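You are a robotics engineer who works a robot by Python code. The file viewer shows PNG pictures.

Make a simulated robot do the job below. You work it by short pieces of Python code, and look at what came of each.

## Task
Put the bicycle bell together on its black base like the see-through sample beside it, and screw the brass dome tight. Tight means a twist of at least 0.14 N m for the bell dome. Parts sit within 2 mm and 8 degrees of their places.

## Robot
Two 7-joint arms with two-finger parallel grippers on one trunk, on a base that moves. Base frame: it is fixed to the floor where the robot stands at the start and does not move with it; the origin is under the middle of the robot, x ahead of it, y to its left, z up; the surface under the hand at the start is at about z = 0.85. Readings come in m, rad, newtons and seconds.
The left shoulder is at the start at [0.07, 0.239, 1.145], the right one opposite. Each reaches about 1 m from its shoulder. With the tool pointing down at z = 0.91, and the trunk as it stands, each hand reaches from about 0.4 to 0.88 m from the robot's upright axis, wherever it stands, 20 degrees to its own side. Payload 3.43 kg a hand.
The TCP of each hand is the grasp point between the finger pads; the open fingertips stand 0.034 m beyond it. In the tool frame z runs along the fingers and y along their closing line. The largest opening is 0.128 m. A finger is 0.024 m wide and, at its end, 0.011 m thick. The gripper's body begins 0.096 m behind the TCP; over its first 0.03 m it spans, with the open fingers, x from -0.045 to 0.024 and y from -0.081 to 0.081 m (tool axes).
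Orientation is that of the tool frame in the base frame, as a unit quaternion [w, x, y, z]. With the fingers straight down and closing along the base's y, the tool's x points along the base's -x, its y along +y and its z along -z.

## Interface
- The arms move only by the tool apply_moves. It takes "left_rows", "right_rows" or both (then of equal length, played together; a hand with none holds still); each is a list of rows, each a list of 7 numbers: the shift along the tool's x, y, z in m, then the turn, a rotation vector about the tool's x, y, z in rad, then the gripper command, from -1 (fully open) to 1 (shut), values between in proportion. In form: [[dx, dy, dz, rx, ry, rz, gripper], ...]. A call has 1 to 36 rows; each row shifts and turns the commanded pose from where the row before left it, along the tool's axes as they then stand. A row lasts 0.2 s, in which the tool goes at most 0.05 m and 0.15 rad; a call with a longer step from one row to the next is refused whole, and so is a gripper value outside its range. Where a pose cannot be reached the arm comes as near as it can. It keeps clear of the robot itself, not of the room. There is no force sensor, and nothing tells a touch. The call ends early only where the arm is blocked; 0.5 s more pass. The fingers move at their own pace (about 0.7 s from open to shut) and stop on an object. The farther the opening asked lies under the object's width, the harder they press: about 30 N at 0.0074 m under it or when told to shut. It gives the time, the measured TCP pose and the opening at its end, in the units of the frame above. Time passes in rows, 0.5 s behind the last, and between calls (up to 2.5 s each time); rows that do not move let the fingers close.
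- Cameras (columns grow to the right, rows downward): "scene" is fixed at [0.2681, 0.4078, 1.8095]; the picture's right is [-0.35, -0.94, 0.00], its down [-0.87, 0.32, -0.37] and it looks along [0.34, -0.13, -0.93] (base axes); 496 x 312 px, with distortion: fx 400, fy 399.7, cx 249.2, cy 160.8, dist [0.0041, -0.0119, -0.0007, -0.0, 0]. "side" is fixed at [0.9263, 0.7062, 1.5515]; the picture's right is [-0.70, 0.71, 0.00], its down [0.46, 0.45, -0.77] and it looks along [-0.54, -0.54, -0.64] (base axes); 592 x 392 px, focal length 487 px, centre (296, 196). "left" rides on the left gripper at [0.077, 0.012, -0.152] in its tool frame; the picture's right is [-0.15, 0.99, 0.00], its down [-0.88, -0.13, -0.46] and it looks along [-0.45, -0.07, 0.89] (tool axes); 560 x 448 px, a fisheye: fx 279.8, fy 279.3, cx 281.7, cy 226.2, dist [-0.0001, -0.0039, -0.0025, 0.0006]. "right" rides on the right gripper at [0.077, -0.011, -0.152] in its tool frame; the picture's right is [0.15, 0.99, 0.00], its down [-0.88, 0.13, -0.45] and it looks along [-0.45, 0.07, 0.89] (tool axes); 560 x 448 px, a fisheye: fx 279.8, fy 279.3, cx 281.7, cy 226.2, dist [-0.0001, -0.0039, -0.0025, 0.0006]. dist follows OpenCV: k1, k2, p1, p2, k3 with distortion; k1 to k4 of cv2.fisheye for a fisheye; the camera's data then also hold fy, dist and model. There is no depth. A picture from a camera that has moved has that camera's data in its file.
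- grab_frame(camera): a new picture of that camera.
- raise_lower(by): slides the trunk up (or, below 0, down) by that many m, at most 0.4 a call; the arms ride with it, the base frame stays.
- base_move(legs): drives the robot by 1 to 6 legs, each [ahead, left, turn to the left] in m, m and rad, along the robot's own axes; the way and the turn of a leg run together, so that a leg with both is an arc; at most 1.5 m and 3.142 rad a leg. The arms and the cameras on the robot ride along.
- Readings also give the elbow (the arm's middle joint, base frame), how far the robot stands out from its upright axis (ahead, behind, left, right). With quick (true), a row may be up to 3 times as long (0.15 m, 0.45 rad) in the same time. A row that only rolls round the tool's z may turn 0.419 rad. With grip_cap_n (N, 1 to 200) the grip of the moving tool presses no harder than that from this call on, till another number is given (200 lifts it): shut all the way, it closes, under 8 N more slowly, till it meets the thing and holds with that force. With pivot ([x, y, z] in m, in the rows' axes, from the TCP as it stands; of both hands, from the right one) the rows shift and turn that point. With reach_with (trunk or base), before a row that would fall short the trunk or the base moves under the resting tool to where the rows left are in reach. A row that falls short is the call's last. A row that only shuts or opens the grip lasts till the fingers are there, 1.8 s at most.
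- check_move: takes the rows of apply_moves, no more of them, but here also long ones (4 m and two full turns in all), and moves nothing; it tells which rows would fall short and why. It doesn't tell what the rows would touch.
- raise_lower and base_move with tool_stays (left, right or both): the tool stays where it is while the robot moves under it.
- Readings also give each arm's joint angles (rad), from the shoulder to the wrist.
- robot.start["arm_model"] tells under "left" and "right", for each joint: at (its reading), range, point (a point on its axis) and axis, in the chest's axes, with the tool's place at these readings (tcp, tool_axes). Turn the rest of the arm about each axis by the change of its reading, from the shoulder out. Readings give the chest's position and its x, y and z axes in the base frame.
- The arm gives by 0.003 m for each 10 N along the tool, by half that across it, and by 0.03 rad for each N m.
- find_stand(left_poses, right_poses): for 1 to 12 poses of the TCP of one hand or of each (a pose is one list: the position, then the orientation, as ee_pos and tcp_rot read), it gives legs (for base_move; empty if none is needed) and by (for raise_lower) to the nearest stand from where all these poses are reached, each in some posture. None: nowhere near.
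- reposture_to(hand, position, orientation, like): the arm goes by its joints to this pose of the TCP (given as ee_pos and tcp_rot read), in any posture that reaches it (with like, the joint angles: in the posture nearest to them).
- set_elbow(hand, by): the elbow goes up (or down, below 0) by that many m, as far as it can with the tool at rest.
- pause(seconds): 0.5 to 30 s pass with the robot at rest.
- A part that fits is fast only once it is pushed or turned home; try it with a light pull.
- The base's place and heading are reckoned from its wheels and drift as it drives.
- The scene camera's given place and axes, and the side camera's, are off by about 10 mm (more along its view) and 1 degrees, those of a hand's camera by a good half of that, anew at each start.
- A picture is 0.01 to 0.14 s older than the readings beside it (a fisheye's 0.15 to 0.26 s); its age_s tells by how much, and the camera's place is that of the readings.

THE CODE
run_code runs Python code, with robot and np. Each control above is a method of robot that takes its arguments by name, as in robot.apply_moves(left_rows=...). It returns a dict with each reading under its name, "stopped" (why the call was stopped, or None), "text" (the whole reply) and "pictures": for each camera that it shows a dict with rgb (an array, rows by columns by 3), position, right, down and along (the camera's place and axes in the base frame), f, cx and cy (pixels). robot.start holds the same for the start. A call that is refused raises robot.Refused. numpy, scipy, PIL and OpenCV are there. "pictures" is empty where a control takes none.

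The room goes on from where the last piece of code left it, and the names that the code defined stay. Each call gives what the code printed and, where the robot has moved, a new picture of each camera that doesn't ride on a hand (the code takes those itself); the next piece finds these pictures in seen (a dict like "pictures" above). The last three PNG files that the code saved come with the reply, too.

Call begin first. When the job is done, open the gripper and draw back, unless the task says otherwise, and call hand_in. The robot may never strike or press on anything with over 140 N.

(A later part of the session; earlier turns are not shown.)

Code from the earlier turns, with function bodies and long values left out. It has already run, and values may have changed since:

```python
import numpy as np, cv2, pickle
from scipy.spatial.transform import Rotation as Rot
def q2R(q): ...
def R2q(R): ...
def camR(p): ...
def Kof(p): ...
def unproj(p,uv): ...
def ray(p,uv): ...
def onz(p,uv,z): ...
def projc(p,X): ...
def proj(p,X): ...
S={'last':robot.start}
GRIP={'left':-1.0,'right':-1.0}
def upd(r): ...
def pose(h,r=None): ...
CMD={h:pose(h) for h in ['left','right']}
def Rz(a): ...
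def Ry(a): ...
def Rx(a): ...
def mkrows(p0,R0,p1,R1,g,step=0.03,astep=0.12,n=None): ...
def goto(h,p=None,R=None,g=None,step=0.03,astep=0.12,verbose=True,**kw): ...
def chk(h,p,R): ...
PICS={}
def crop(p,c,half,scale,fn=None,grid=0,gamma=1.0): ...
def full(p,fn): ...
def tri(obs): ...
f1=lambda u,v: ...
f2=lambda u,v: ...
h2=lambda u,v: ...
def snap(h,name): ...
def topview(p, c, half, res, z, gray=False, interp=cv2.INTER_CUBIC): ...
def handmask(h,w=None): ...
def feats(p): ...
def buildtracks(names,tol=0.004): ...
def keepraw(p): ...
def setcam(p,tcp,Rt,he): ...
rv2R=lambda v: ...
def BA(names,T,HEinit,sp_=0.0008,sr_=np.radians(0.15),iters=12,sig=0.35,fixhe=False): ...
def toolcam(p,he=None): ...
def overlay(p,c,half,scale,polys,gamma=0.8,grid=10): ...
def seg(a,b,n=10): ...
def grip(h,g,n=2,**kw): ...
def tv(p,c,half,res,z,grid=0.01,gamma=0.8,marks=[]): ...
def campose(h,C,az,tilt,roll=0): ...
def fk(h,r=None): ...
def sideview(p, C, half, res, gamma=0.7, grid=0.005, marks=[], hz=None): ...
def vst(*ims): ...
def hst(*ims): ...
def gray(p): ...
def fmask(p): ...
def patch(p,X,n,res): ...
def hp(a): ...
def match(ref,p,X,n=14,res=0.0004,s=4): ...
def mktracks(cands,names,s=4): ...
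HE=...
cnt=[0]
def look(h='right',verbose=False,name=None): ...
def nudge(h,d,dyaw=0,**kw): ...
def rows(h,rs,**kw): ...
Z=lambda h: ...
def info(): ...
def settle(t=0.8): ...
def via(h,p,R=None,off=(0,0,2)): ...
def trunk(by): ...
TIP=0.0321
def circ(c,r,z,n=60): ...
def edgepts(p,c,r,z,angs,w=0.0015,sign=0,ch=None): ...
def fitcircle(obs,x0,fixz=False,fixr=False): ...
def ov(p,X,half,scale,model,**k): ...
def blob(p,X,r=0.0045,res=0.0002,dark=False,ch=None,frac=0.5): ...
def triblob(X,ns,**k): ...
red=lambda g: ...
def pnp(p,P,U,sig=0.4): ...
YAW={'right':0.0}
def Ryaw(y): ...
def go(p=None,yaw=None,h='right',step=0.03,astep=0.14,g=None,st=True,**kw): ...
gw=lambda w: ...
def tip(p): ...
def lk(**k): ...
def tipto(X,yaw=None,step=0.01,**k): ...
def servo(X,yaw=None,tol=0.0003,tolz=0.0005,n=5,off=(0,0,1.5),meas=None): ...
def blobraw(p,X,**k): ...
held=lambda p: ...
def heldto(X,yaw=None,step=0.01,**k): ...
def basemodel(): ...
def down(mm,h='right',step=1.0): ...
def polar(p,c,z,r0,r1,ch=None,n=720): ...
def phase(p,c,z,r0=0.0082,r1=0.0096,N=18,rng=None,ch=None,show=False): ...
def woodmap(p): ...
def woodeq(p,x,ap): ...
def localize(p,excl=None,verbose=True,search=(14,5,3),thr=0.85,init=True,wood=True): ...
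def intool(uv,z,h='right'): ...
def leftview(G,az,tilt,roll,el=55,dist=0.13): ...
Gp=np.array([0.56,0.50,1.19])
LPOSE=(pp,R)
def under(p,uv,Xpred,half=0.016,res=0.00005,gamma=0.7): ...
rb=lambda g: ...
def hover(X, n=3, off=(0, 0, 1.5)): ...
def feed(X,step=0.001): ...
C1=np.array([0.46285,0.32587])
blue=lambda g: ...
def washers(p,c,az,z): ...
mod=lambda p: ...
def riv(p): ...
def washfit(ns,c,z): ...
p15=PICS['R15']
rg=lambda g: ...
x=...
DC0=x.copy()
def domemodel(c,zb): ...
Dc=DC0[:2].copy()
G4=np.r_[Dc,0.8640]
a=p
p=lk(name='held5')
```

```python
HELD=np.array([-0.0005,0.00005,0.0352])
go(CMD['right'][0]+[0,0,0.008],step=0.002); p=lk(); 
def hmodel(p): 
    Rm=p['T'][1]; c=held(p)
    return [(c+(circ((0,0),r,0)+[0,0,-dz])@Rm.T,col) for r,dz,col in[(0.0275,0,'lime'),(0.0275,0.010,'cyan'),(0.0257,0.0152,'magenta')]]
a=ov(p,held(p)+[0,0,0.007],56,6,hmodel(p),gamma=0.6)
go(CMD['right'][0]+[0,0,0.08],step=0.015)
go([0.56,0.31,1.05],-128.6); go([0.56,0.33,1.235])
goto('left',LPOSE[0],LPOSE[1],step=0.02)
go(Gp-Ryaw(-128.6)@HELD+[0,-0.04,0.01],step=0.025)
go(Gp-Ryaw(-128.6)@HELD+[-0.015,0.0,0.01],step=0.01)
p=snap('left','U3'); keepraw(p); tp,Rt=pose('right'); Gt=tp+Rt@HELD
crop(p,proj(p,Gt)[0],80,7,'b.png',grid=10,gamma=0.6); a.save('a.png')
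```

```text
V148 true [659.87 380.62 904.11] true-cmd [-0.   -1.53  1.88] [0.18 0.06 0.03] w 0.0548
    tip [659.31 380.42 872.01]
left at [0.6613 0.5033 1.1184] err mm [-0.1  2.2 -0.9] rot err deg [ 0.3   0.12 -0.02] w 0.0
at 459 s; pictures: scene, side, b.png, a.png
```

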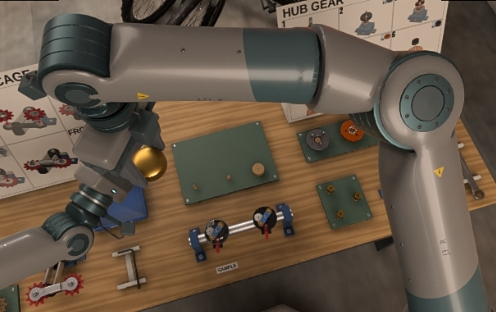

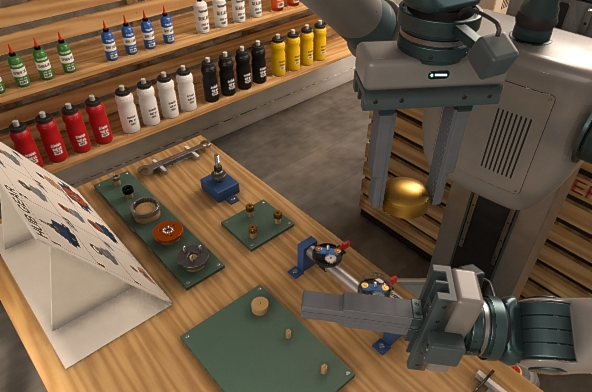

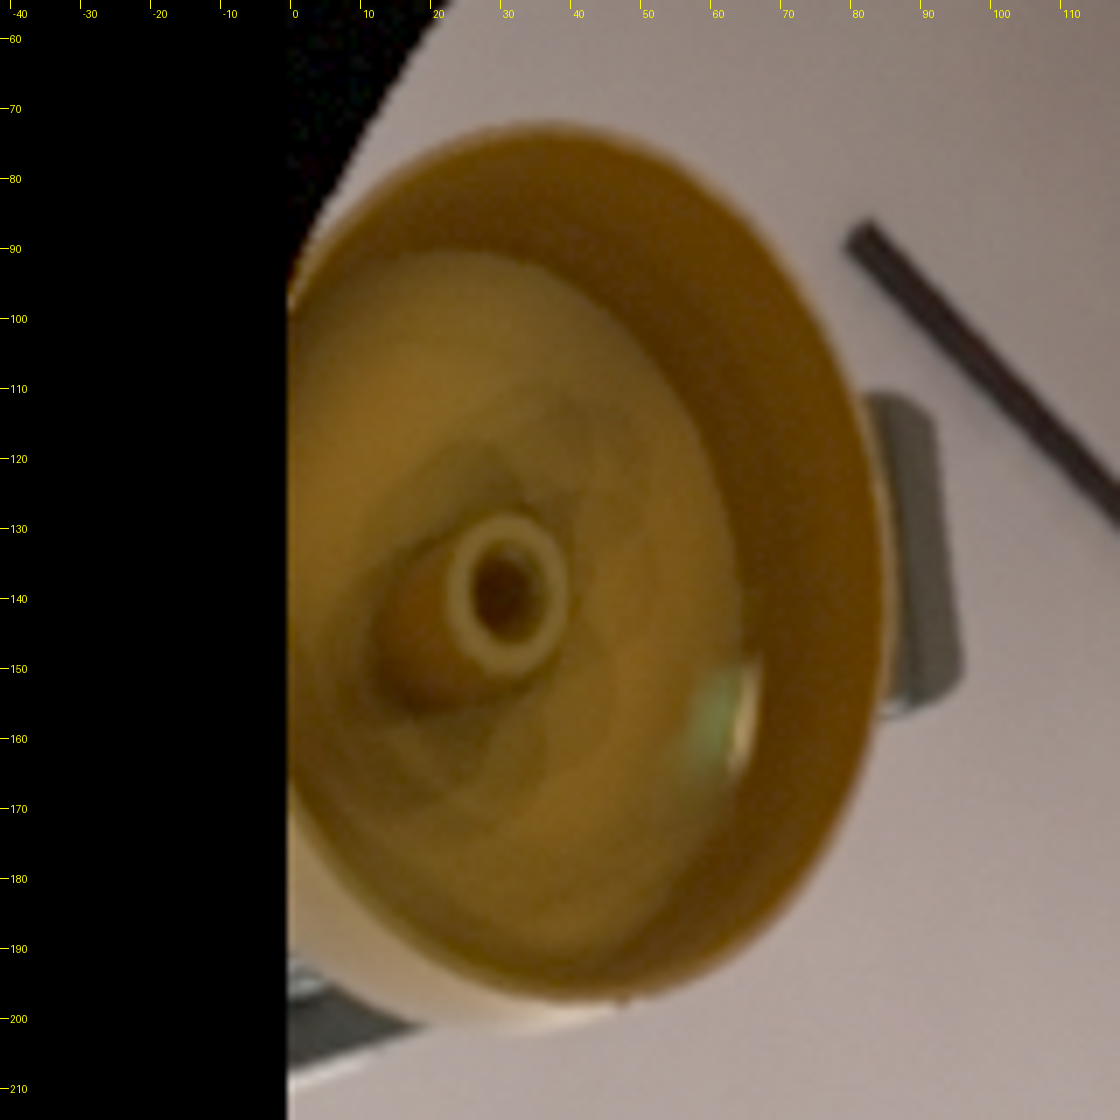

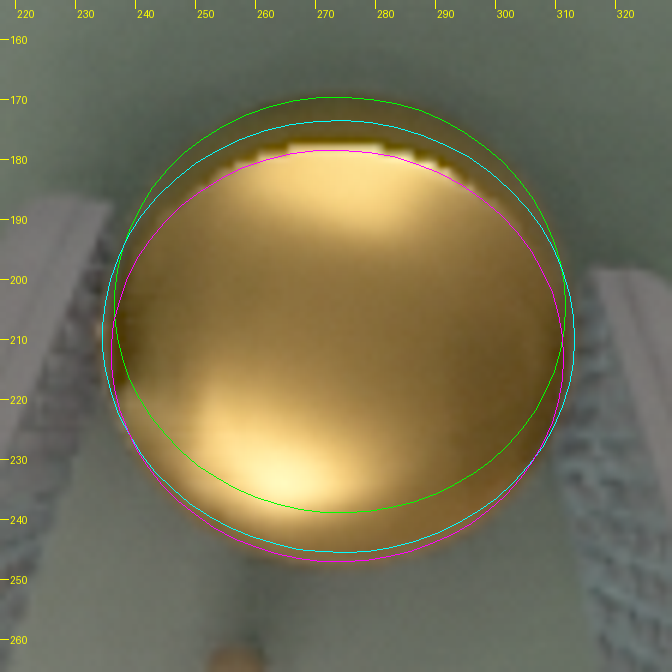

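```python
go(Gp-Ryaw(-128.6)@HELD+[0.0,-0.025,0.005],step=0.01)
p=snap('left','U4'); keepraw(p); tp,Rt=pose('right'); Gt=tp+Rt@HELD
crop(p,proj(p,Gt)[0],64,8,'b.png',grid=10,gamma=0.6)
tv(p,Gt,0.038,0.00008,Gt[2],grid=0.005,gamma=0.6).save('a.png'); print(Gt,p['position'])
```

```text
[0.559  0.4735 1.1964] [0.5031 0.5684 1.0955]
at 461 s; pictures: scene, side, b.png, a.png
```

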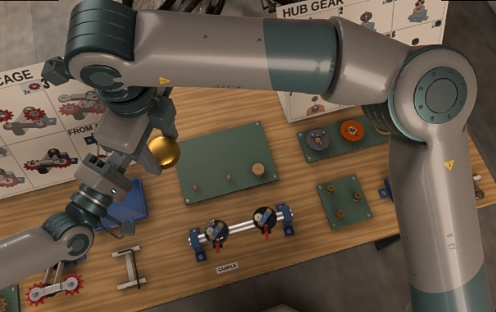

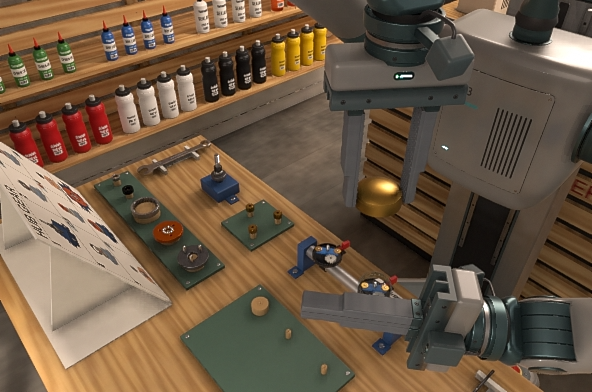

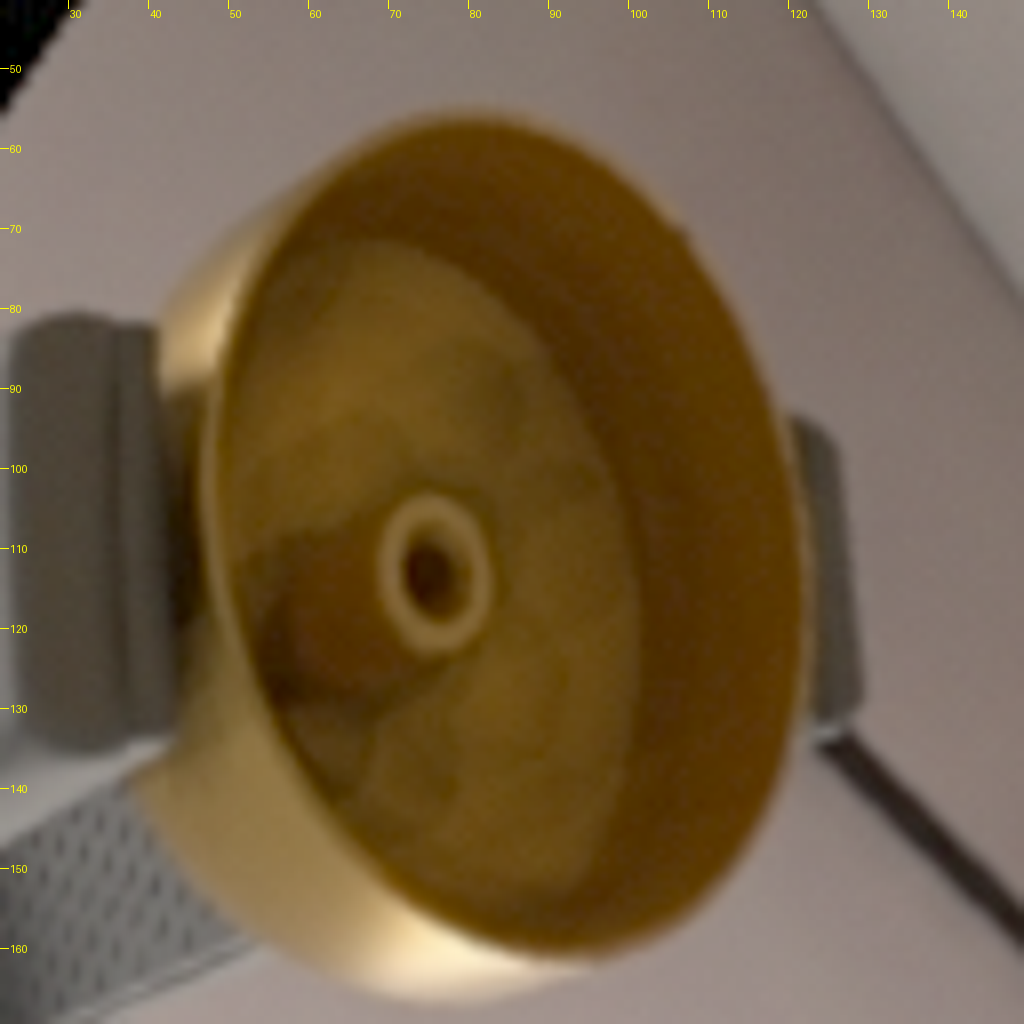

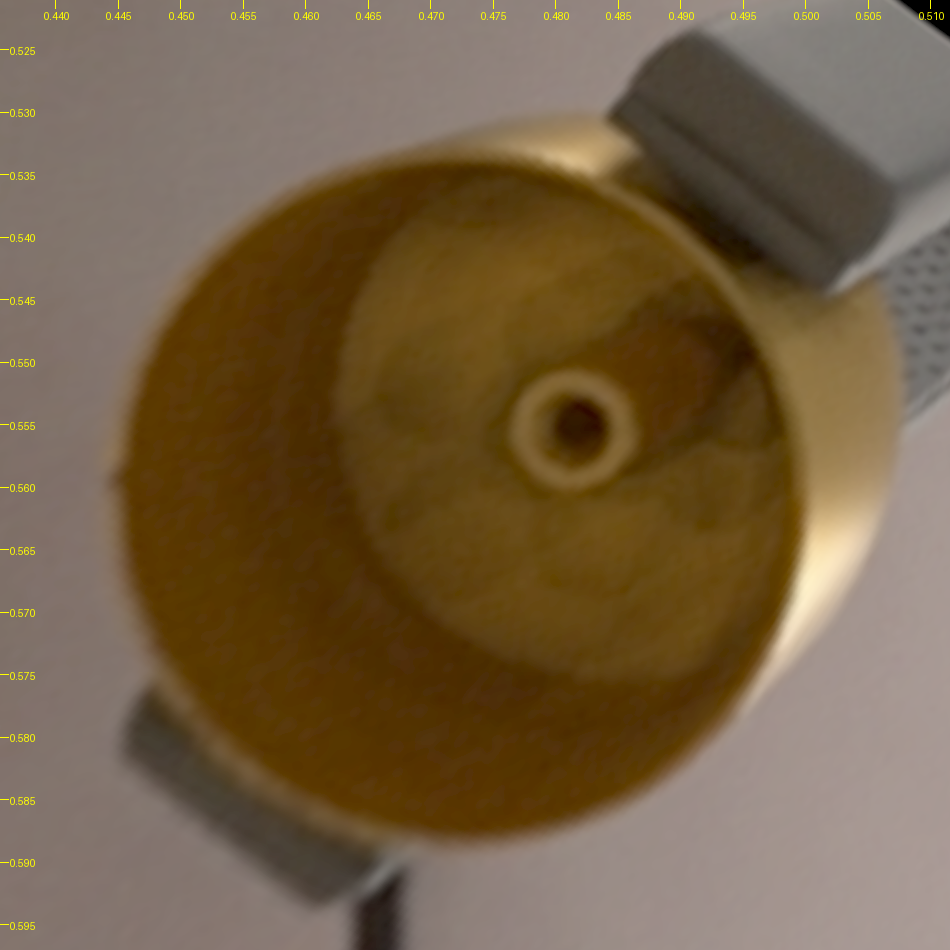

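```python
go(CMD['right'][0]+[0,-0.15,0.0],step=0.02)
goto('left',LPOSE[0]+[-0.10,0.22,0.12],LPOSE[1],step=0.025)
go([0.50,0.32,1.06],-60)
print(heldto(np.r_[C1,0.975],35,step=0.02,check=True))
r=heldto(np.r_[C1,0.975],35,step=0.02); print(r['right_joint angles']); p=lk(verbose=True); PICS['hov4']=p
heldto(np.r_[C1,0.952]); p=lk(verbose=True); print(held(p)*1e3,C1*1e3)
hst(*[ov(q,held(q)+[0,0,0.0],56,6,hmodel(q)+basemodel()[:1],gamma=0.6) for q in (PICS['hov4'],p)]).save('b.png')
```

```text
left at [0.5614 0.7234 1.2393] err mm [-0.   2.3 -0. ] rot err deg [0.19 0.17 0.08] w 0.0
every row is in reach
[1.737, 0.525, -1.419, 2.203, -1.314, 1.674, -2.054]
loc n=54 nw=24458 med=0.21 tcp [ 460.57  325.26 1009.23] d mm [-1.3  0.2 -0.3] deg [0.04 0.06 0.03] sd [0.03 0.06 0.05]
V149 true [ 460.57  325.26 1009.23] true-cmd [-1.9  -1.82  0.9 ] [-0.21  0.17 -0.08] w 0.0548
    tip [460.9  325.57 977.13]
loc n=48 nw=22561 med=0.24 tcp [462.59 325.36 986.84] d mm [ 0.3 -0.6 -0.4] deg [ 0.06  0.02 -0.  ] sd [0.02 0.06 0.04]
V150 true [462.59 325.36 986.84] true-cmd [-1.79 -2.    0.55] [-0.   -0.37 -0.09] w 0.0548
    tip [463.23 325.79 954.75]
[463.1919 325.6892 951.6458] [462.85 325.87]
at 477 s; pictures: scene, side, b.png
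```

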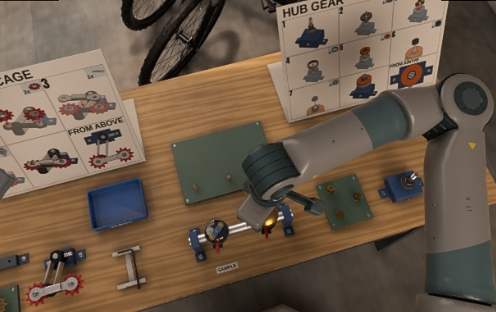

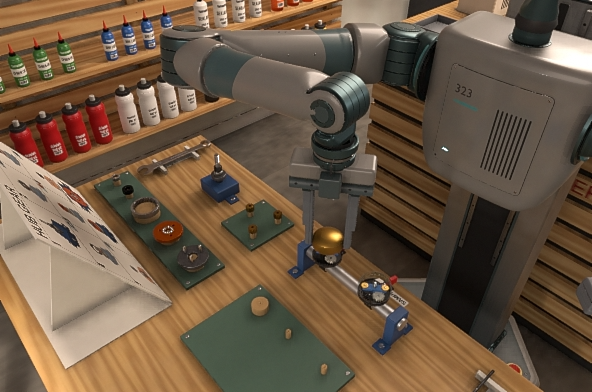

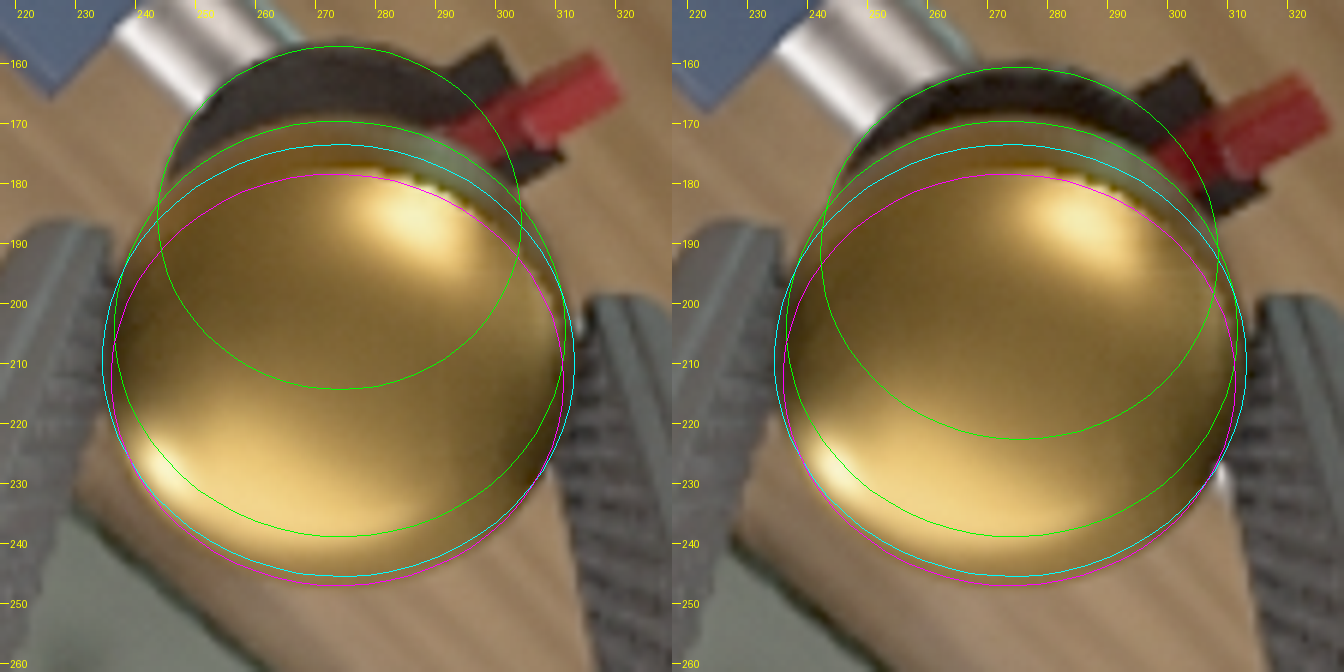

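```python
C2=C1+[0,-0.00005]
p=hover(np.r_[C2,0.9375],3)
for z in [0.9350,0.9338,0.9328,0.9318,0.9308]:
    p=feed(np.r_[C2,z]); e=held(p)-np.r_[C2,z]
    if e[2]>0.001: break
ov(p,held(p),56,8,hmodel(p)+basemodel()[:1],gamma=0.6).save('a.png')
```

```text
V151 true [463.1  324.95 973.43] true-cmd [-1.15 -2.54  1.28] [-0.02 -0.37 -0.08] w 0.0548
    held err [ 0.86 -0.55  0.73]
V152 true [462.02 325.82 972.66] true-cmd [-1.37 -2.22  1.24] [-0.01 -0.36 -0.08] w 0.0548
    held err [-0.22  0.32 -0.04]
V153 true [462.16 326.16 972.49] true-cmd [-1.35 -1.72  1.05] [-0.02 -0.36 -0.08] w 0.0548
    held err [-0.09  0.66 -0.21]
OFF [-1.2904 -2.1606  1.1879]
V154 true [462.14 326.16 970.35] true-cmd [-1.39 -1.51  1.34] [-0.03 -0.37 -0.09] w 0.0548
    held err [-0.1   0.64  0.15] z 935.15
V155 true [463.09 325.52 968.95] true-cmd [-0.45 -2.14  1.14] [-0.01 -0.38 -0.08] w 0.0548
    held err [ 0.86  0.02 -0.04] z 933.76
V156 true [462.43 325.16 968.14] true-cmd [-1.11 -2.5   1.33] [ 0.04 -0.35 -0.08] w 0.0548
    held err [ 0.17 -0.31  0.14] z 932.94
V157 true [462.21 325.52 966.9 ] true-cmd [-1.33 -2.15  1.09] [ 0.03 -0.32 -0.1 ] w 0.0548
    held err [-0.06  0.04 -0.1 ] z 931.7
V158 true [462.22 325.49 966.91] true-cmd [-1.32 -2.17  2.1 ] [ 0.03 -0.3  -0.1 ] w 0.0548
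    held err [-0.07  0.02  0.92] z 931.72
at 489 s; pictures: scene, side, a.png
```

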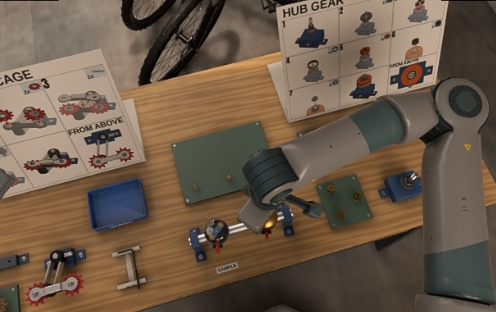

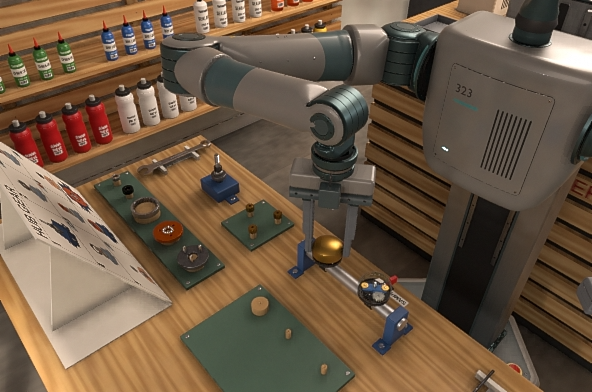

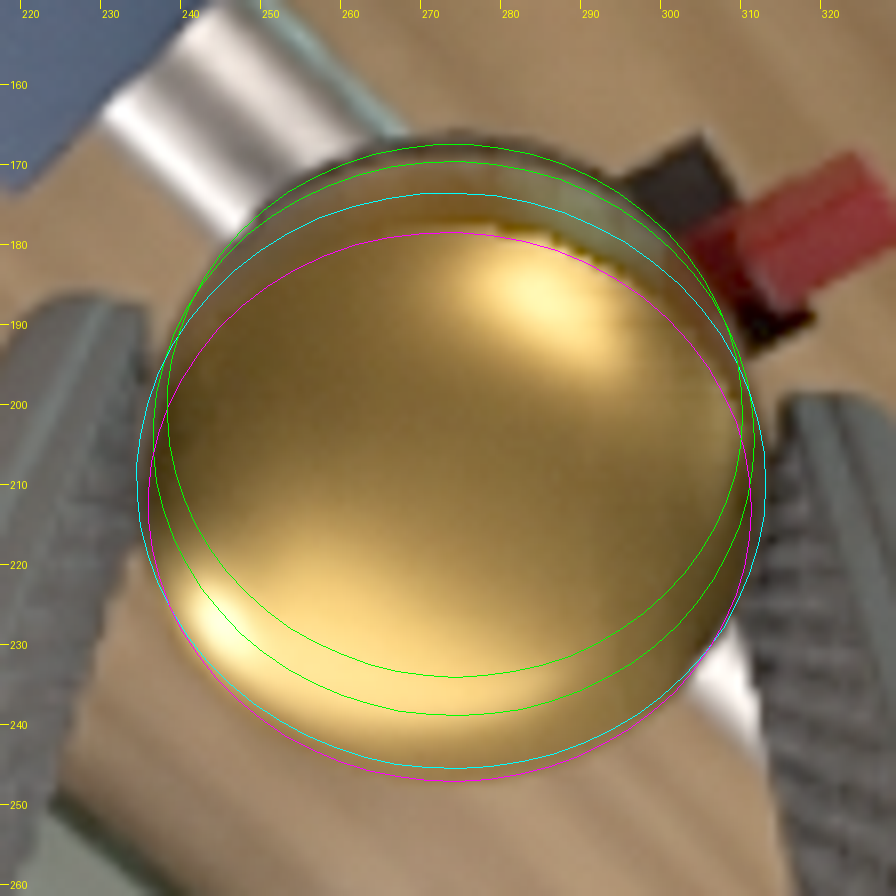

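```python
def turn(yaw,dz=0.0,astep=0.1,dxy=(0,0),**kw):
    p0,R0=CMD['right']; c=p0+R0@HELD; R1=Rz(yaw-YAW['right'])@R0
    r=go(c+[dxy[0],dxy[1],dz*1e-3]-R1@HELD,yaw,astep=astep,**kw)
    p=look(); print('    yaw',yaw,'held',((held(p)-np.r_[C2,0])*1e3).round(2),'j7',S['last']['right_joint angles'][6]); return p
p=turn(0,-0.1); p=turn(-33,-0.1); p=turn(-65,-0.1)
ov(p,held(p),56,8,hmodel(p)+basemodel()[:1],gamma=0.6).save('a.png')
```

```text
V159 true [462.38 325.79 966.91] true-cmd [-1.04 -2.15  2.2 ] [-0.15  0.08 -0.03] w 0.0548
    yaw 0 held [ -0.02  -0.07 931.71] j7 -1.442
V160 true [462.48 325.97 966.79] true-cmd [-0.99 -2.25  2.18] [-0.06  0.12  0.03] w 0.0548
    yaw -33 held [  0.01  -0.11 931.59] j7 -0.871
V161 true [462.75 326.01 966.57] true-cmd [-0.91 -2.41  2.06] [0.04 0.22 0.19] w 0.0548
    yaw -65 held [  0.02  -0.21 931.37] j7 -0.319
at 497 s; pictures: scene, side, a.png
```

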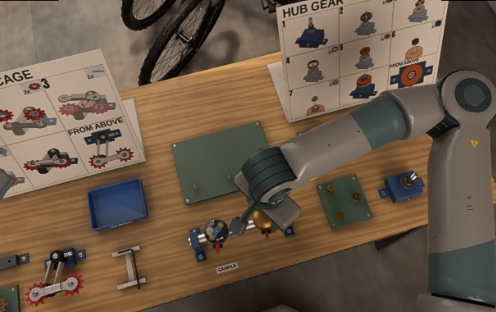

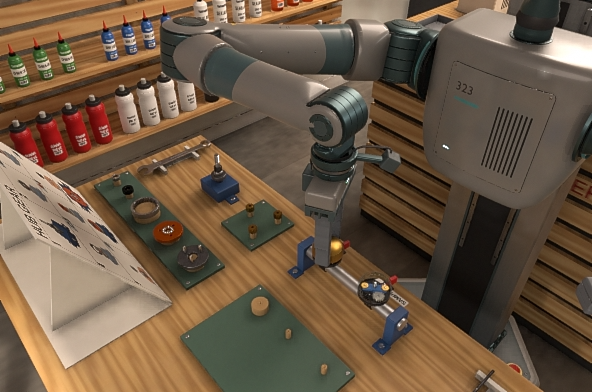

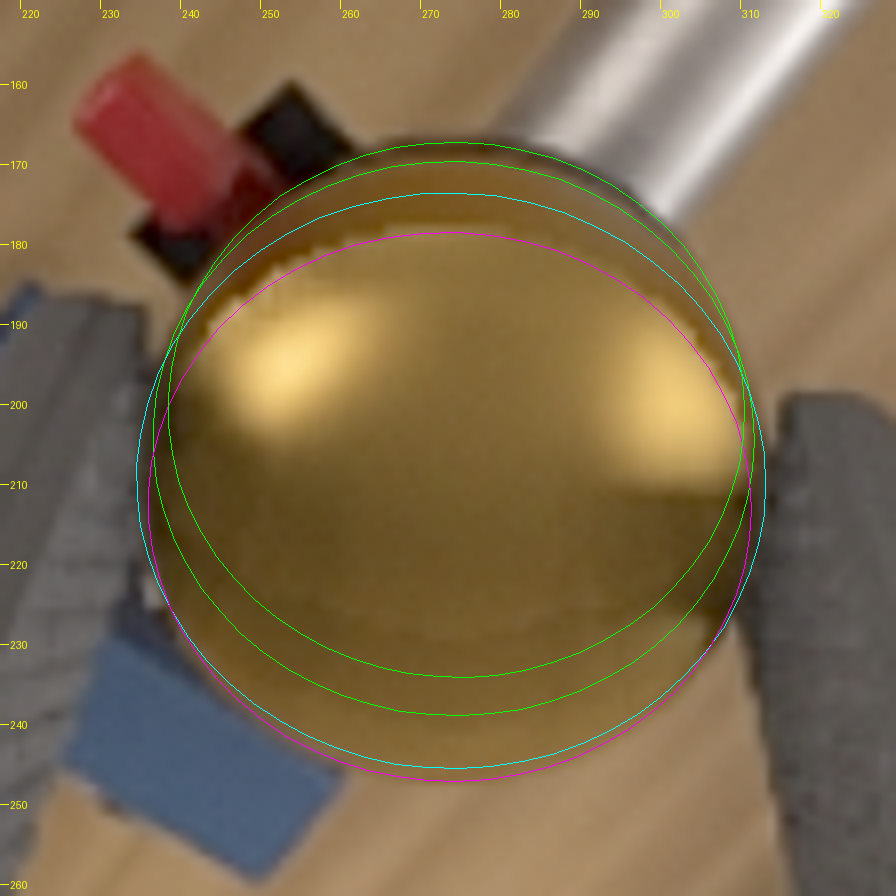

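```python
def center_cmd(): 
    p0,R0=CMD['right']; return p0+R0@HELD
def regrip(cap,dz=0.0,y0=35):
    GRIP['right']=gw(0.066); rows('right',[Z('right')]*2); settle(0.5)
    c=center_cmd(); go(c+[0,0,dz*1e-3]-Ryaw(y0)@HELD,y0,astep=0.2 if False else 0.14)
    a=look(); print('    open: held',((held(a)-np.r_[C2,0])*1e3).round(2))
    e=np.r_[C2,0]-held(a); e[2]=0
    if np.linalg.norm(e)>0.0009:
        via('right',CMD['right'][0]+0.7*e,off=(0,0,1.5)); a=look(); print('    open: held',((held(a)-np.r_[C2,0])*1e3).round(2))
    GRIP['right']=1; rows('right',[Z('right')],grip_cap_n=cap); settle(1.2)
    b=look(); print('    shut: held',((held(b)-np.r_[C2,0])*1e3).round(2)); return a,b
LOG=[]
go(CMD['right'][0]+[0,0,0.0009],step=0.001); p=look()
for k in range(2):
    a,b=regrip(4,0.0 if k==0 else 0.4); LOG.append(a)
    p=turn(0,-0.5); p=turn(-33,-0.12); p=turn(-65,-0.12)
hst(*[ov(q,held(q),56,6,hmodel(q)+basemodel()[:1],gamma=0.6) for q in LOG]).save('a.png')
```

```text
V162 true [462.75 326.01 966.56] true-cmd [-0.91 -2.41  1.15] [0.04 0.23 0.18] w 0.0548
V163 true [462.13 325.06 966.52] true-cmd [-1.4  -2.6   1.11] [-0.   -0.14 -0.11] w 0.0658
    open: held [ -0.25  -0.43 931.32]
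V164 true [462.04 325.26 966.46] true-cmd [-1.49 -2.4   1.05] [-0.02 -0.01 -0.11] w 0.0553
    shut: held [ -0.42  -0.25 931.26]
V165 true [462.04 325.68 966.42] true-cmd [-1.37 -2.26  1.51] [ 0.    0.13 -0.13] w 0.0553
    yaw 0 held [ -0.38  -0.09 931.22] j7 -1.442
V166 true [462.36 325.96 966.27] true-cmd [-1.11 -2.26  1.49] [-0.06 -0.1  -0.07] w 0.0553
    yaw -33 held [  0.01  -0.13 931.08] j7 -0.866
V167 true [462.68 325.8  966.17] true-cmd [-0.99 -2.62  1.5 ] [0.2  0.01 0.13] w 0.0553
    yaw -65 held [  0.08  -0.33 930.97] j7 -0.318
V168 true [462.31 323.99 965.45] true-cmd [-1.23 -3.67  0.38] [-0.07 -0.18 -0.06] w 0.0657
    open: held [ -0.05  -1.54 930.25]
V169 true [463.06 325.27 965.94] true-cmd [-0.51 -3.48  0.87] [-0.08 -0.18 -0.06] w 0.0657
    open: held [  0.7   -0.28 930.74]
V170 true [462.94 325.8  965.55] true-cmd [-0.63 -2.94  0.48] [0.12 0.06 0.03] w 0.0553
    shut: held [  0.43   0.38 930.35]
V171 true [462.93 325.62 965.46] true-cmd [-0.52 -3.4   0.89] [ 0.22 -0.07  0.23] w 0.0553
    yaw 0 held [  0.62  -0.02 930.26] j7 -1.447
V172 true [463.03 325.38 965.28] true-cmd [-0.48 -3.92  0.83] [ 0.3   0.06 -0.08] w 0.0553
    yaw -33 held [  0.58  -0.49 930.08] j7 -0.867
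V173 true [462.79 325.19 965.19] true-cmd [-0.9  -4.31  0.86] [ 0.34 -0.22  0.02] w 0.0553
    yaw -65 held [  0.33  -0.85 929.99] j7 -0.305
at 531 s; pictures: scene, side, a.png
```

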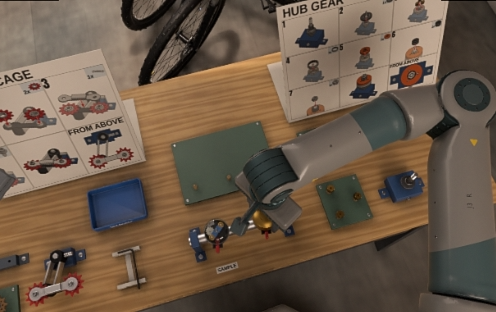

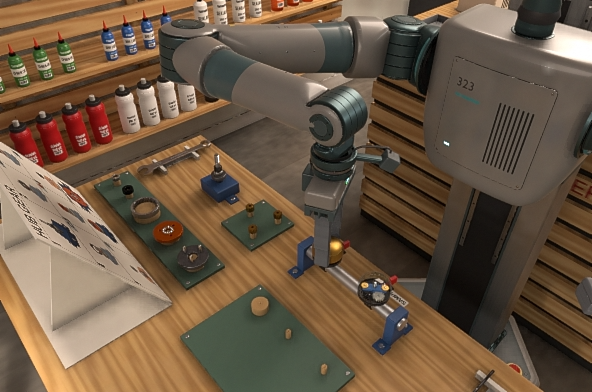

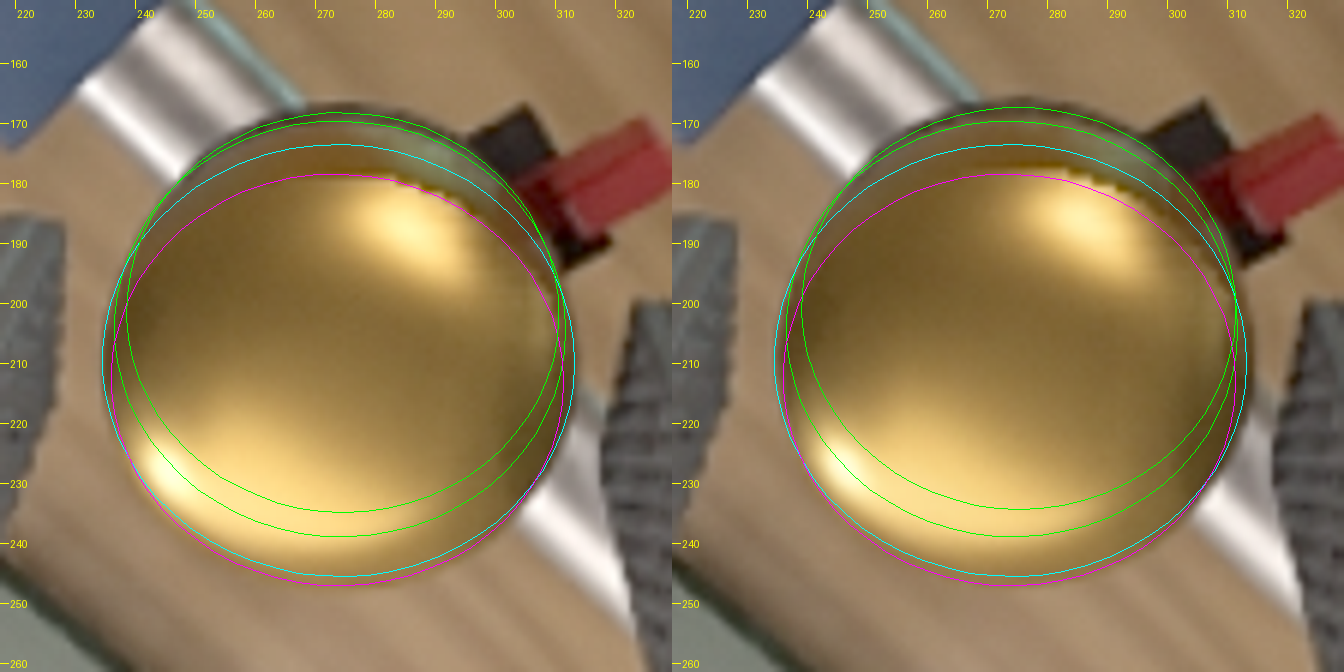

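```python
def domedz(p,ref,zref=0.9317):
    a=np.arange(-0.026,0.0261,0.0005); A,B=np.meshgrid(a,a); m=np.hypot(A,B)<0.026
    def samp(q,z):
        r2=A[m]**2+B[m]**2; P=np.c_[C2[0]+A[m],C2[1]+B[m],z+0.0152+0.007*(1-r2/0.0257**2)]
        uv=proj(q,P).astype(np.float32); g=cv2.GaussianBlur(gray(q),(0,0),0.7); g=g-cv2.GaussianBlur(g,(0,0),4)
        v=cv2.remap(g,uv[None,:,0],uv[None,:,1],cv2.INTER_CUBIC)[0]; v=v-v.mean(); return v/np.linalg.norm(v)
    v0=samp(ref,zref); zs=np.arange(0.923,0.934,0.0001); c=np.array([samp(p,z)@v0 for z in zs]); k=c.argmax()
    s=slice(max(0,k-6),k+7); q=np.polyfit(zs[s]-zs[k],c[s],2); return round((zs[k]-q[1]/2/q[0])*1e3,2),round(c[k],3)
REFD=PICS['V158']
print([domedz(PICS[n],REFD) for n in ['V163','V164','V168','V169','V170']])
go(CMD['right'][0]+[0,0,0.002],step=0.001); p=look(); print('pull: held',((held(p)-np.r_[C2,0])*1e3).round(2))
go(CMD['right'][0]+[0,0,-0.0015],step=0.001); p=look(); print('back: held',((held(p)-np.r_[C2,0])*1e3).round(2))
```

```text
[(np.float64(931.48), np.float32(0.984)), (np.float64(931.49), np.float32(0.994)), (np.float64(931.12), np.float32(0.982)), (np.float64(931.24), np.float32(0.983)), (np.float64(931.29), np.float32(0.993))]
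V174 true [462.99 325.02 966.14] true-cmd [-0.71 -4.48 -0.19] [ 0.14 -0.11  0.04] w 0.0553
pull: held [  0.46  -1.14 930.94]
V175 true [463.09 325.03 966.09] true-cmd [-0.6  -4.47  1.26] [0.16 0.04 0.07] w 0.0553
back: held [  0.47  -1.13 930.89]
at 534 s; pictures: scene, side
```

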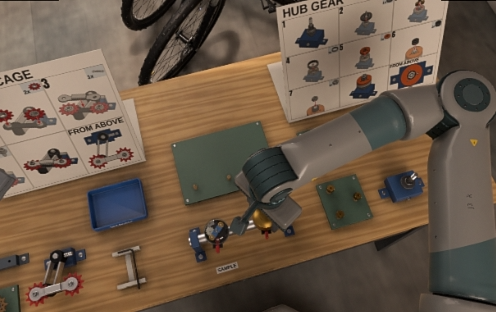

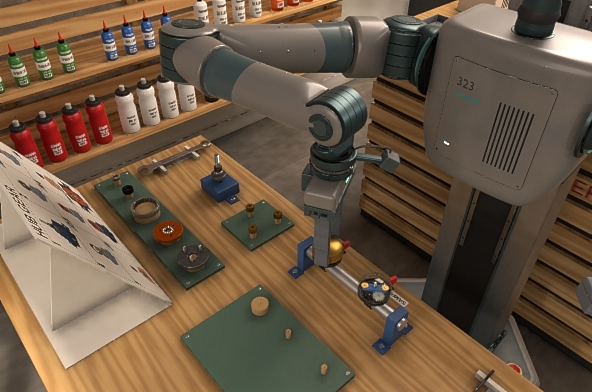

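```python
def yawerr(p): return np.degrees(Rot.from_matrix(p['T'][1]@p['cmd'][1].T).as_rotvec())[2]
import io,contextlib
def qlook():
    with contextlib.redirect_stdout(io.StringIO()): return look()
def hs(p): return ((held(p)-np.r_[C2,0])*1e3).round(2)
ST={'z':0.9309,'off':np.array([-0.7,-3.6,0.7])*1e-3}
def approach(y0=35):
    GRIP['right']=gw(0.066); rows('right',[Z('right')]*2); settle(0.5)
    go(np.r_[C2,ST['z']]-Ryaw(y0)@HELD-ST['off'],y0,astep=0.14); a=qlook()
    z,c=domedz(a,REFD); ST['z']=z*1e-3
    for i in range(3):
        e=np.r_[C2,ST['z']]-held(a)
        ST['off']=ST['off']-0.5*e
        if np.linalg.norm(e[:2])<0.0007 and abs(e[2])<0.001: break
        via('right',CMD['right'][0]+0.7*e,off=(0,0,1.5)); a=qlook()
    z2,c2=domedz(a,REFD); print('dome z',z,z2,c,'hand',hs(a),'yawerr open',yawerr(a).round(2)); return a,(z+z2)/2
def stroke(cap,yaws=(-15,-65),dz=-0.28,astep=0.1):
    GRIP['right']=1; rows('right',[Z('right')],grip_cap_n=cap); settle(1.2); b=qlook(); s='   shut z %.2f ye %.2f w %.4f'%(hs(b)[2],yawerr(b),b['w']); out=[b]
    for y in yaws:
        p0,R0=CMD['right']; c=p0+R0@HELD; R1=Rz(y-YAW['right'])@R0
        go(c+[0,0,dz*1e-3*(YAW['right']-y)/100]-R1@HELD,y,astep=astep); p=qlook(); out.append(p)
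        s+=' | %d: %s ye %.2f'%(y,hs(p),yawerr(p))
    print(s); return out
HZ=[]
for k in range(5):
    a,z=approach(); HZ.append(z); o=stroke(4)
    if max(yawerr(p) for p in o)>0.4: break
```

```text
dome z 931.01 931.25 0.98 hand [  0.19  -0.03 931.67] yawerr open -0.13
   shut z 931.22 ye -0.14 w 0.0557 | -15: [ -0.19   0.02 931.14] ye -0.04 | -65: [  0.22  -0.69 931.3 ] ye -0.32
dome z 930.79 930.87 0.985 hand [ -0.01  -0.48 930.62] yawerr open -0.19
   shut z 931.02 ye -0.15 w 0.0558 | -15: [  0.06  -0.06 930.83] ye 0.03 | -65: [  0.19  -0.5  930.55] ye -0.24
dome z 930.6 930.62 0.98 hand [ -0.21  -0.25 930.77] yawerr open -0.36
   shut z 930.41 ye -0.39 w 0.0551 | -15: [  0.42  -0.18 930.23] ye -0.28 | -65: [  0.24  -0.73 930.2 ] ye -0.31
dome z 930.33 930.32 0.977 hand [ -0.49  -0.17 930.27] yawerr open -0.41
   shut z 930.44 ye -0.41 w 0.0558 | -15: [ -0.38   0.03 930.47] ye -0.54 | -65: [  0.31  -0.85 930.24] ye -0.36
dome z 930.11 930.26 0.98 hand [  0.74   1.11 929.73] yawerr open -0.56
   shut z 929.50 ye -0.52 w 0.0553 | -15: [  0.64  -0.25 929.43] ye -0.49 | -65: [  0.15  -0.46 929.52] ye -0.66
at 620 s; pictures: scene, side
```

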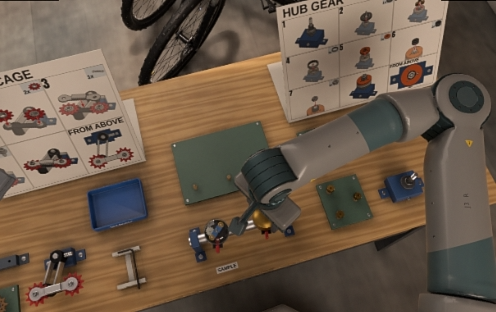

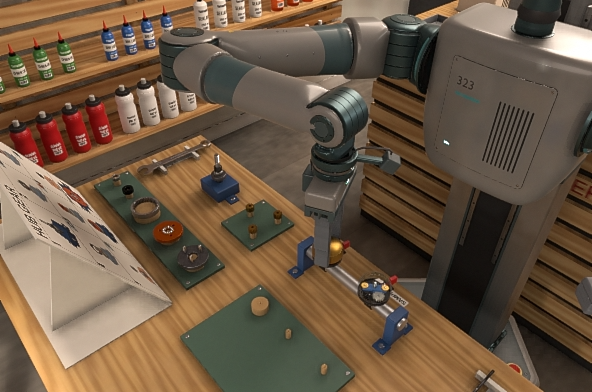

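```python
rvd=lambda A,B:np.degrees(Rot.from_matrix(A@B.T).as_rotvec()).round(2)
for i in range(158,cnt[0]+1):
    p=PICS['V%d'%i]; az=np.degrees(np.arctan2(-p['cmd'][1][1,0],-p['cmd'][1][0,0]))
    print(i,'yaw %.0f w %.3f'%(az,p['w']),'read-cmd',((p['raw'][0]-p['cmd'][0])*1e3).round(1),rvd(p['raw'][1],p['cmd'][1]),'true-read',((p['T'][0]-p['raw'][0])*1e3).round(1),rvd(p['T'][1],p['raw'][1]))
print(S['last']['text'])
```

```text
158 yaw 35 w 0.055 read-cmd [-1.4 -3.2  2. ] [ 0.02 -0.24 -0.  ] true-read [0.1 1.  0.1] [ 0.01 -0.06 -0.09]
159 yaw 0 w 0.055 read-cmd [-1.6 -2.4  0.8] [-0.14  0.05 -0.01] true-read [0.6 0.3 1.4] [-0.01  0.03 -0.02]
160 yaw -33 w 0.055 read-cmd [-0.5 -1.8  2.5] [-0.02  0.19  0.05] true-read [-0.5 -0.4 -0.3] [-0.04 -0.08 -0.02]
161 yaw -65 w 0.055 read-cmd [-0.4 -1.6  2. ] [0.12 0.2  0.16] true-read [-0.5 -0.8  0.1] [-0.08  0.02  0.02]
162 yaw -65 w 0.055 read-cmd [-0.4 -1.6  1.1] [0.12 0.21 0.16] true-read [-0.5 -0.8  0.1] [-0.09  0.02  0.02]
163 yaw 35 w 0.066 read-cmd [-1.5 -3.1  0.8] [ 0.02 -0.12 -0.09] true-read [0.1 0.5 0.3] [-0.02 -0.02 -0.02]
164 yaw 35 w 0.055 read-cmd [-1.5 -1.5  0.3] [ 0.08 -0.   -0.15] true-read [ 0.  -0.9  0.8] [-0.1  -0.01  0.04]
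165 yaw 0 w 0.055 read-cmd [-1.2 -2.2  1.7] [ 0.03  0.19 -0.05] true-read [-0.1 -0.  -0.2] [-0.03 -0.06 -0.08]
166 yaw -33 w 0.055 read-cmd [-1.4 -1.7  0.6] [-0.01  0.04 -0.03] true-read [ 0.3 -0.5  0.9] [-0.05 -0.13 -0.03]
167 yaw -65 w 0.055 read-cmd [-1.3 -2.4  2.2] [0.08 0.04 0.04] true-read [ 0.3 -0.2 -0.7] [ 0.12 -0.04  0.09]
168 yaw 35 w 0.066 read-cmd [-1.8 -3.3  0.3] [-0.03 -0.22 -0.05] true-read [ 0.6 -0.3  0.1] [-0.04  0.04 -0.01]
169 yaw 35 w 0.066 read-cmd [-1.  -3.2  1. ] [-0.14 -0.1  -0.08] true-read [ 0.5 -0.3 -0.1] [ 0.06 -0.08  0.02]
170 yaw 35 w 0.055 read-cmd [-1.  -3.2  0.5] [ 0.1   0.21 -0.07] true-read [ 0.4  0.3 -0. ] [ 0.02 -0.15  0.1 ]
171 yaw 0 w 0.055 read-cmd [ 0.4 -3.2  1.2] [ 0.23 -0.1   0.25] true-read [-0.9 -0.2 -0.3] [-0.01  0.03 -0.02]
172 yaw -33 w 0.055 read-cmd [ 0.3 -4.4  0.1] [0.31 0.16 0.  ] true-read [-0.7  0.5  0.8] [-0.02 -0.1  -0.08]
173 yaw -65 w 0.055 read-cmd [-0.3 -3.5  1. ] [ 0.41 -0.17  0.02] true-read [-0.6 -0.8 -0.2] [-0.07 -0.06  0.  ]
174 yaw -65 w 0.055 read-cmd [-1.  -4.1  0.7] [ 0.15  0.   -0.  ] true-read [ 0.3 -0.4 -0.9] [-0.01 -0.11  0.04]
175 yaw -65 w 0.055 read-cmd [-0.1 -3.8  1.6] [0.15 0.17 0.1 ] true-read [-0.5 -0.6 -0.3] [ 0.01 -0.13 -0.03]
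176 yaw 35 w 0.066 read-cmd [-1.3 -3.9 -0.1] [-0.09  0.14 -0.05] true-read [ 0.5 -0.4 -0.3] [ 0.05 -0.05 -0.08]
177 yaw 35 w 0.066 read-cmd [-0.7 -4.1  0.1] [-0.09  0.02 -0.09] true-read [ 0.1 -0.   0.5] [ 0.06  0.08 -0.04]
178 yaw 35 w 0.056 read-cmd [-1.5 -4.9  0.3] [ 0.05 -0.3  -0.12] true-read [ 0.7  1.  -0.1] [-0.   -0.02 -0.02]
179 yaw -15 w 0.056 read-cmd [-1.3 -4.1 -0.2] [ 0.04 -0.25  0.03] true-read [0.1 0.  0.4] [ 0.01 -0.09 -0.06]
180 yaw -65 w 0.056 read-cmd [-0.2 -5.7  1.4] [ 0.27 -0.07 -0.4 ] true-read [-0.5  0.7 -0.8] [-0.06 -0.02  0.08]
181 yaw 35 w 0.067 read-cmd [-0.2 -4.8  1.4] [-0.02 -0.14 -0.22] true-read [-1.4 -0.1 -0.1] [ 0.01 -0.02  0.05]
182 yaw 35 w 0.067 read-cmd [-2.  -4.2  0.9] [ 0.09 -0.13 -0.18] true-read [ 0.7 -0.9 -0.1] [-0.11 -0.01 -0.01]
183 yaw 35 w 0.056 read-cmd [ 0.  -5.   1.2] [ 0.05  0.22 -0.05] true-read [-1.1  0.5  0. ] [-0.06 -0.08 -0.1 ]
184 yaw -15 w 0.056 read-cmd [-0.6 -4.7  0.6] [0.29 0.31 0.  ] true-read [-0.5 -0.2  0.5] [ 0.   -0.19  0.03]
185 yaw -65 w 0.056 read-cmd [-1.6 -5.1  1.6] [ 0.43 -0.02 -0.27] true-read [ 0.5 -0.2 -0.6] [-0.03 -0.    0.03]
186 yaw 35 w 0.066 read-cmd [-1.7 -5.4 -0.4] [-0.16  0.03 -0.3 ] true-read [ 0.5 -0.4  0.6] [-0.01 -0.06 -0.07]
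187 yaw 35 w 0.066 read-cmd [-1.  -6.7  1.6] [-0.11  0.   -0.33] true-read [-0.7  0.7 -0.5] [-0.05 -0.03 -0.03]
188 yaw 35 w 0.066 read-cmd [-1.5 -5.8  1.2] [-0.23 -0.02 -0.39] true-read [-0.2 -0.3 -0.1] [ 0.06 -0.01  0.03]
189 yaw 35 w 0.055 read-cmd [-2.6 -5.1  0.9] [-0.08  0.03 -0.25] true-read [ 1.  -0.7 -0.2] [ 0.07 -0.01 -0.14]
190 yaw -15 w 0.055 read-cmd [-1.4 -5.7  1. ] [-0.06  0.36 -0.36] true-read [ 0.4 -0.3 -0.4] [-0.05 -0.09  0.07]
191 yaw -65 w 0.055 read-cmd [-0.1 -5.8 -0.3] [-0.01  0.19 -0.36] true-read [-1.  -0.8  1. ] [-0.   -0.03  0.05]
192 yaw 35 w 0.066 read-cmd [-0.9 -6.7  0.8] [-0.13 -0.05 -0.42] true-read [-0.4 -0.1 -0.1] [0.1  0.01 0.01]
193 yaw 35 w 0.066 read-cmd [-2.6 -6.3  0.6] [ 0.04  0.   -0.41] true-read [ 0.8 -0.3  0. ] [-0.06 -0.04 -0.  ]
194 yaw 35 w 0.056 read-cmd [-2.7 -6.4  0.8] [ 0.02  0.05 -0.4 ] true-read [ 0.8 -0.3  0.1] [-0.07 -0.04 -0.01]
195 yaw -15 w 0.056 read-cmd [-1.9 -5.6  0.3] [-0.03 -0.05 -0.64] true-read [ 0.1 -0.8  0.7] [-0.06 -0.06  0.09]
196 yaw -65 w 0.056 read-cmd [-1.4 -8.1  0.2] [ 0.31  0.17 -0.43] true-read [0.4 0.6 0.7] [-0.06 -0.03  0.08]
197 yaw 35 w 0.066 read-cmd [-2.3 -7.9  2.4] [-0.18 -0.14 -0.5 ] true-read [ 0.6 -0.1 -0.7] [ 0.02 -0.03 -0.06]
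198 yaw 35 w 0.066 read-cmd [-0.7 -8.1  0.9] [-0.23 -0.13 -0.56] true-read [-0.4 -0.3  1. ] [ 0.08 -0.03 -0.01]
199 yaw 35 w 0.066 read-cmd [-2.  -8.9  0.9] [-0.11 -0.15 -0.57] true-read [ 0.  -0.1  0.4] [-0.04 -0.01  0.01]
200 yaw 35 w 0.066 read-cmd [-1.6 -8.   0.7] [-0.13 -0.1  -0.52] true-read [0.6 0.4 0.4] [-0.03 -0.06 -0.04]
201 yaw 35 w 0.055 read-cmd [-0.3 -7.8  1.2] [-0.13  0.19 -0.47] true-read [-0.8 -0.6 -0.4] [ 0.02 -0.07 -0.05]
202 yaw -15 w 0.055 read-cmd [-1.2 -8.8  0.8] [-0.39 -0.07 -0.47] true-read [ 0.1 -0.1  0.1] [ 0.01 -0.1  -0.02]
203 yaw -65 w 0.056 read-cmd [-0.3 -9.7 -0.4] [-0.06 -0.09 -0.61] true-read [-1.2  0.4  1.6] [ 0.02  0.09 -0.05]
t: 619.6
left_ee_pos: [0.5602, 0.722, 1.24]
left_tcp_rot: [-0.252, 0.231, -0.637, 0.691]
left_width: 0.0
left_joint angles: [0.077, 1.758, 0.0, 2.224, 0.731, 0.267, 2.606]
left_elbow: [0.117, 1.0786, 1.2326]
right_ee_pos: [0.4609, 0.3262, 0.9656]
right_tcp_rot: [0.002, 0.542, 0.84, 0.001]
right_width: 0.0555
right_joint angles: [1.651, 0.531, -1.501, 2.236, -1.454, 1.614, -0.288]
right_elbow: [0.4723, -0.0109, 1.185]
trunk travel left (down, up): [-0.628, 0.312]
robot x, y, heading: [0.0204, 0.4178, -0.002]
stands out: [0.572, 0.299, 0.742, 0.494]
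chest position: [0.0218, 0.4191, 1.1507]
chest axes: [[1.0, -0.0031, -0.0031], [0.0031, 1.0, -0.0009], [0.0031, 0.0009, 1.0]]
at 620 s; pictures: none, as the robot has not moved
```

```python
for k in range(7):
    a,z=approach(); HZ.append(z); o=stroke(4,dz=-0.23)
    if yawerr(o[-1])-yawerr(o[0])>0.4: break
print(np.round(HZ,2))
ov(a,held(a),62,7,hmodel(a)+basemodel()[:1],gamma=0.6).save('a.png')
```

```text
dome z 929.8 929.75 0.979 hand [ -0.48  -0.38 929.45] yawerr open -0.71
   shut z 929.42 ye -0.69 w 0.0556 | -15: [  0.22  -0.13 929.42] ye -0.49 | -65: [  0.03  -0.25 929.37] ye -0.53
dome z 929.67 929.74 0.979 hand [ -0.26  -0.14 929.84] yawerr open -0.6
   shut z 929.56 ye -0.58 w 0.0558 | -15: [  0.19  -0.11 929.72] ye -0.96 | -65: [  0.09  -0.41 929.63] ye -0.79
dome z 929.58 929.58 0.978 hand [ -0.24  -0.54 930.52] yawerr open -0.87
   shut z 930.36 ye -0.89 w 0.0546 | -15: [  0.12  -0.04 930.19] ye -0.85 | -65: [  0.34  -0.98 930.17] ye -1.01
dome z 929.44 929.44 0.971 hand [  0.5   -0.06 930.34] yawerr open -0.8
   shut z 930.71 ye -0.77 w 0.0560 | -15: [  0.29  -0.08 930.43] ye -0.92 | -65: [  0.37  -1.05 930.07] ye -0.95
dome z 929.03 929.0 0.976 hand [  0.06  -0.63 929.52] yawerr open -1.17
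   shut z 929.02 ye -1.13 w 0.0556 | -15: [  0.42  -0.14 928.99] ye -1.02 | -65: [  0.23  -0.69 928.89] ye -1.22
dome z 928.8 928.92 0.971 hand [ -0.4   -0.01 929.16] yawerr open -1.09
   shut z 928.87 ye -1.09 w 0.0557 | -15: [  0.02  -0.07 928.96] ye -1.24 | -65: [  0.13  -0.4  928.97] ye -1.14
dome z 928.65 928.7 0.965 hand [ -0.32  -0.19 928.12] yawerr open -1.11
   shut z 927.92 ye -1.12 w 0.0556 | -15: [  0.91  -0.27 928.35] ye -1.02 | -65: [ -0.02  -0.17 927.61] ye -1.17
[931.13 930.83 930.61 930.32 930.18 929.78 929.7  929.58 929.44 929.02 928.86 928.68]
at 735 s; pictures: scene, side, a.png
```

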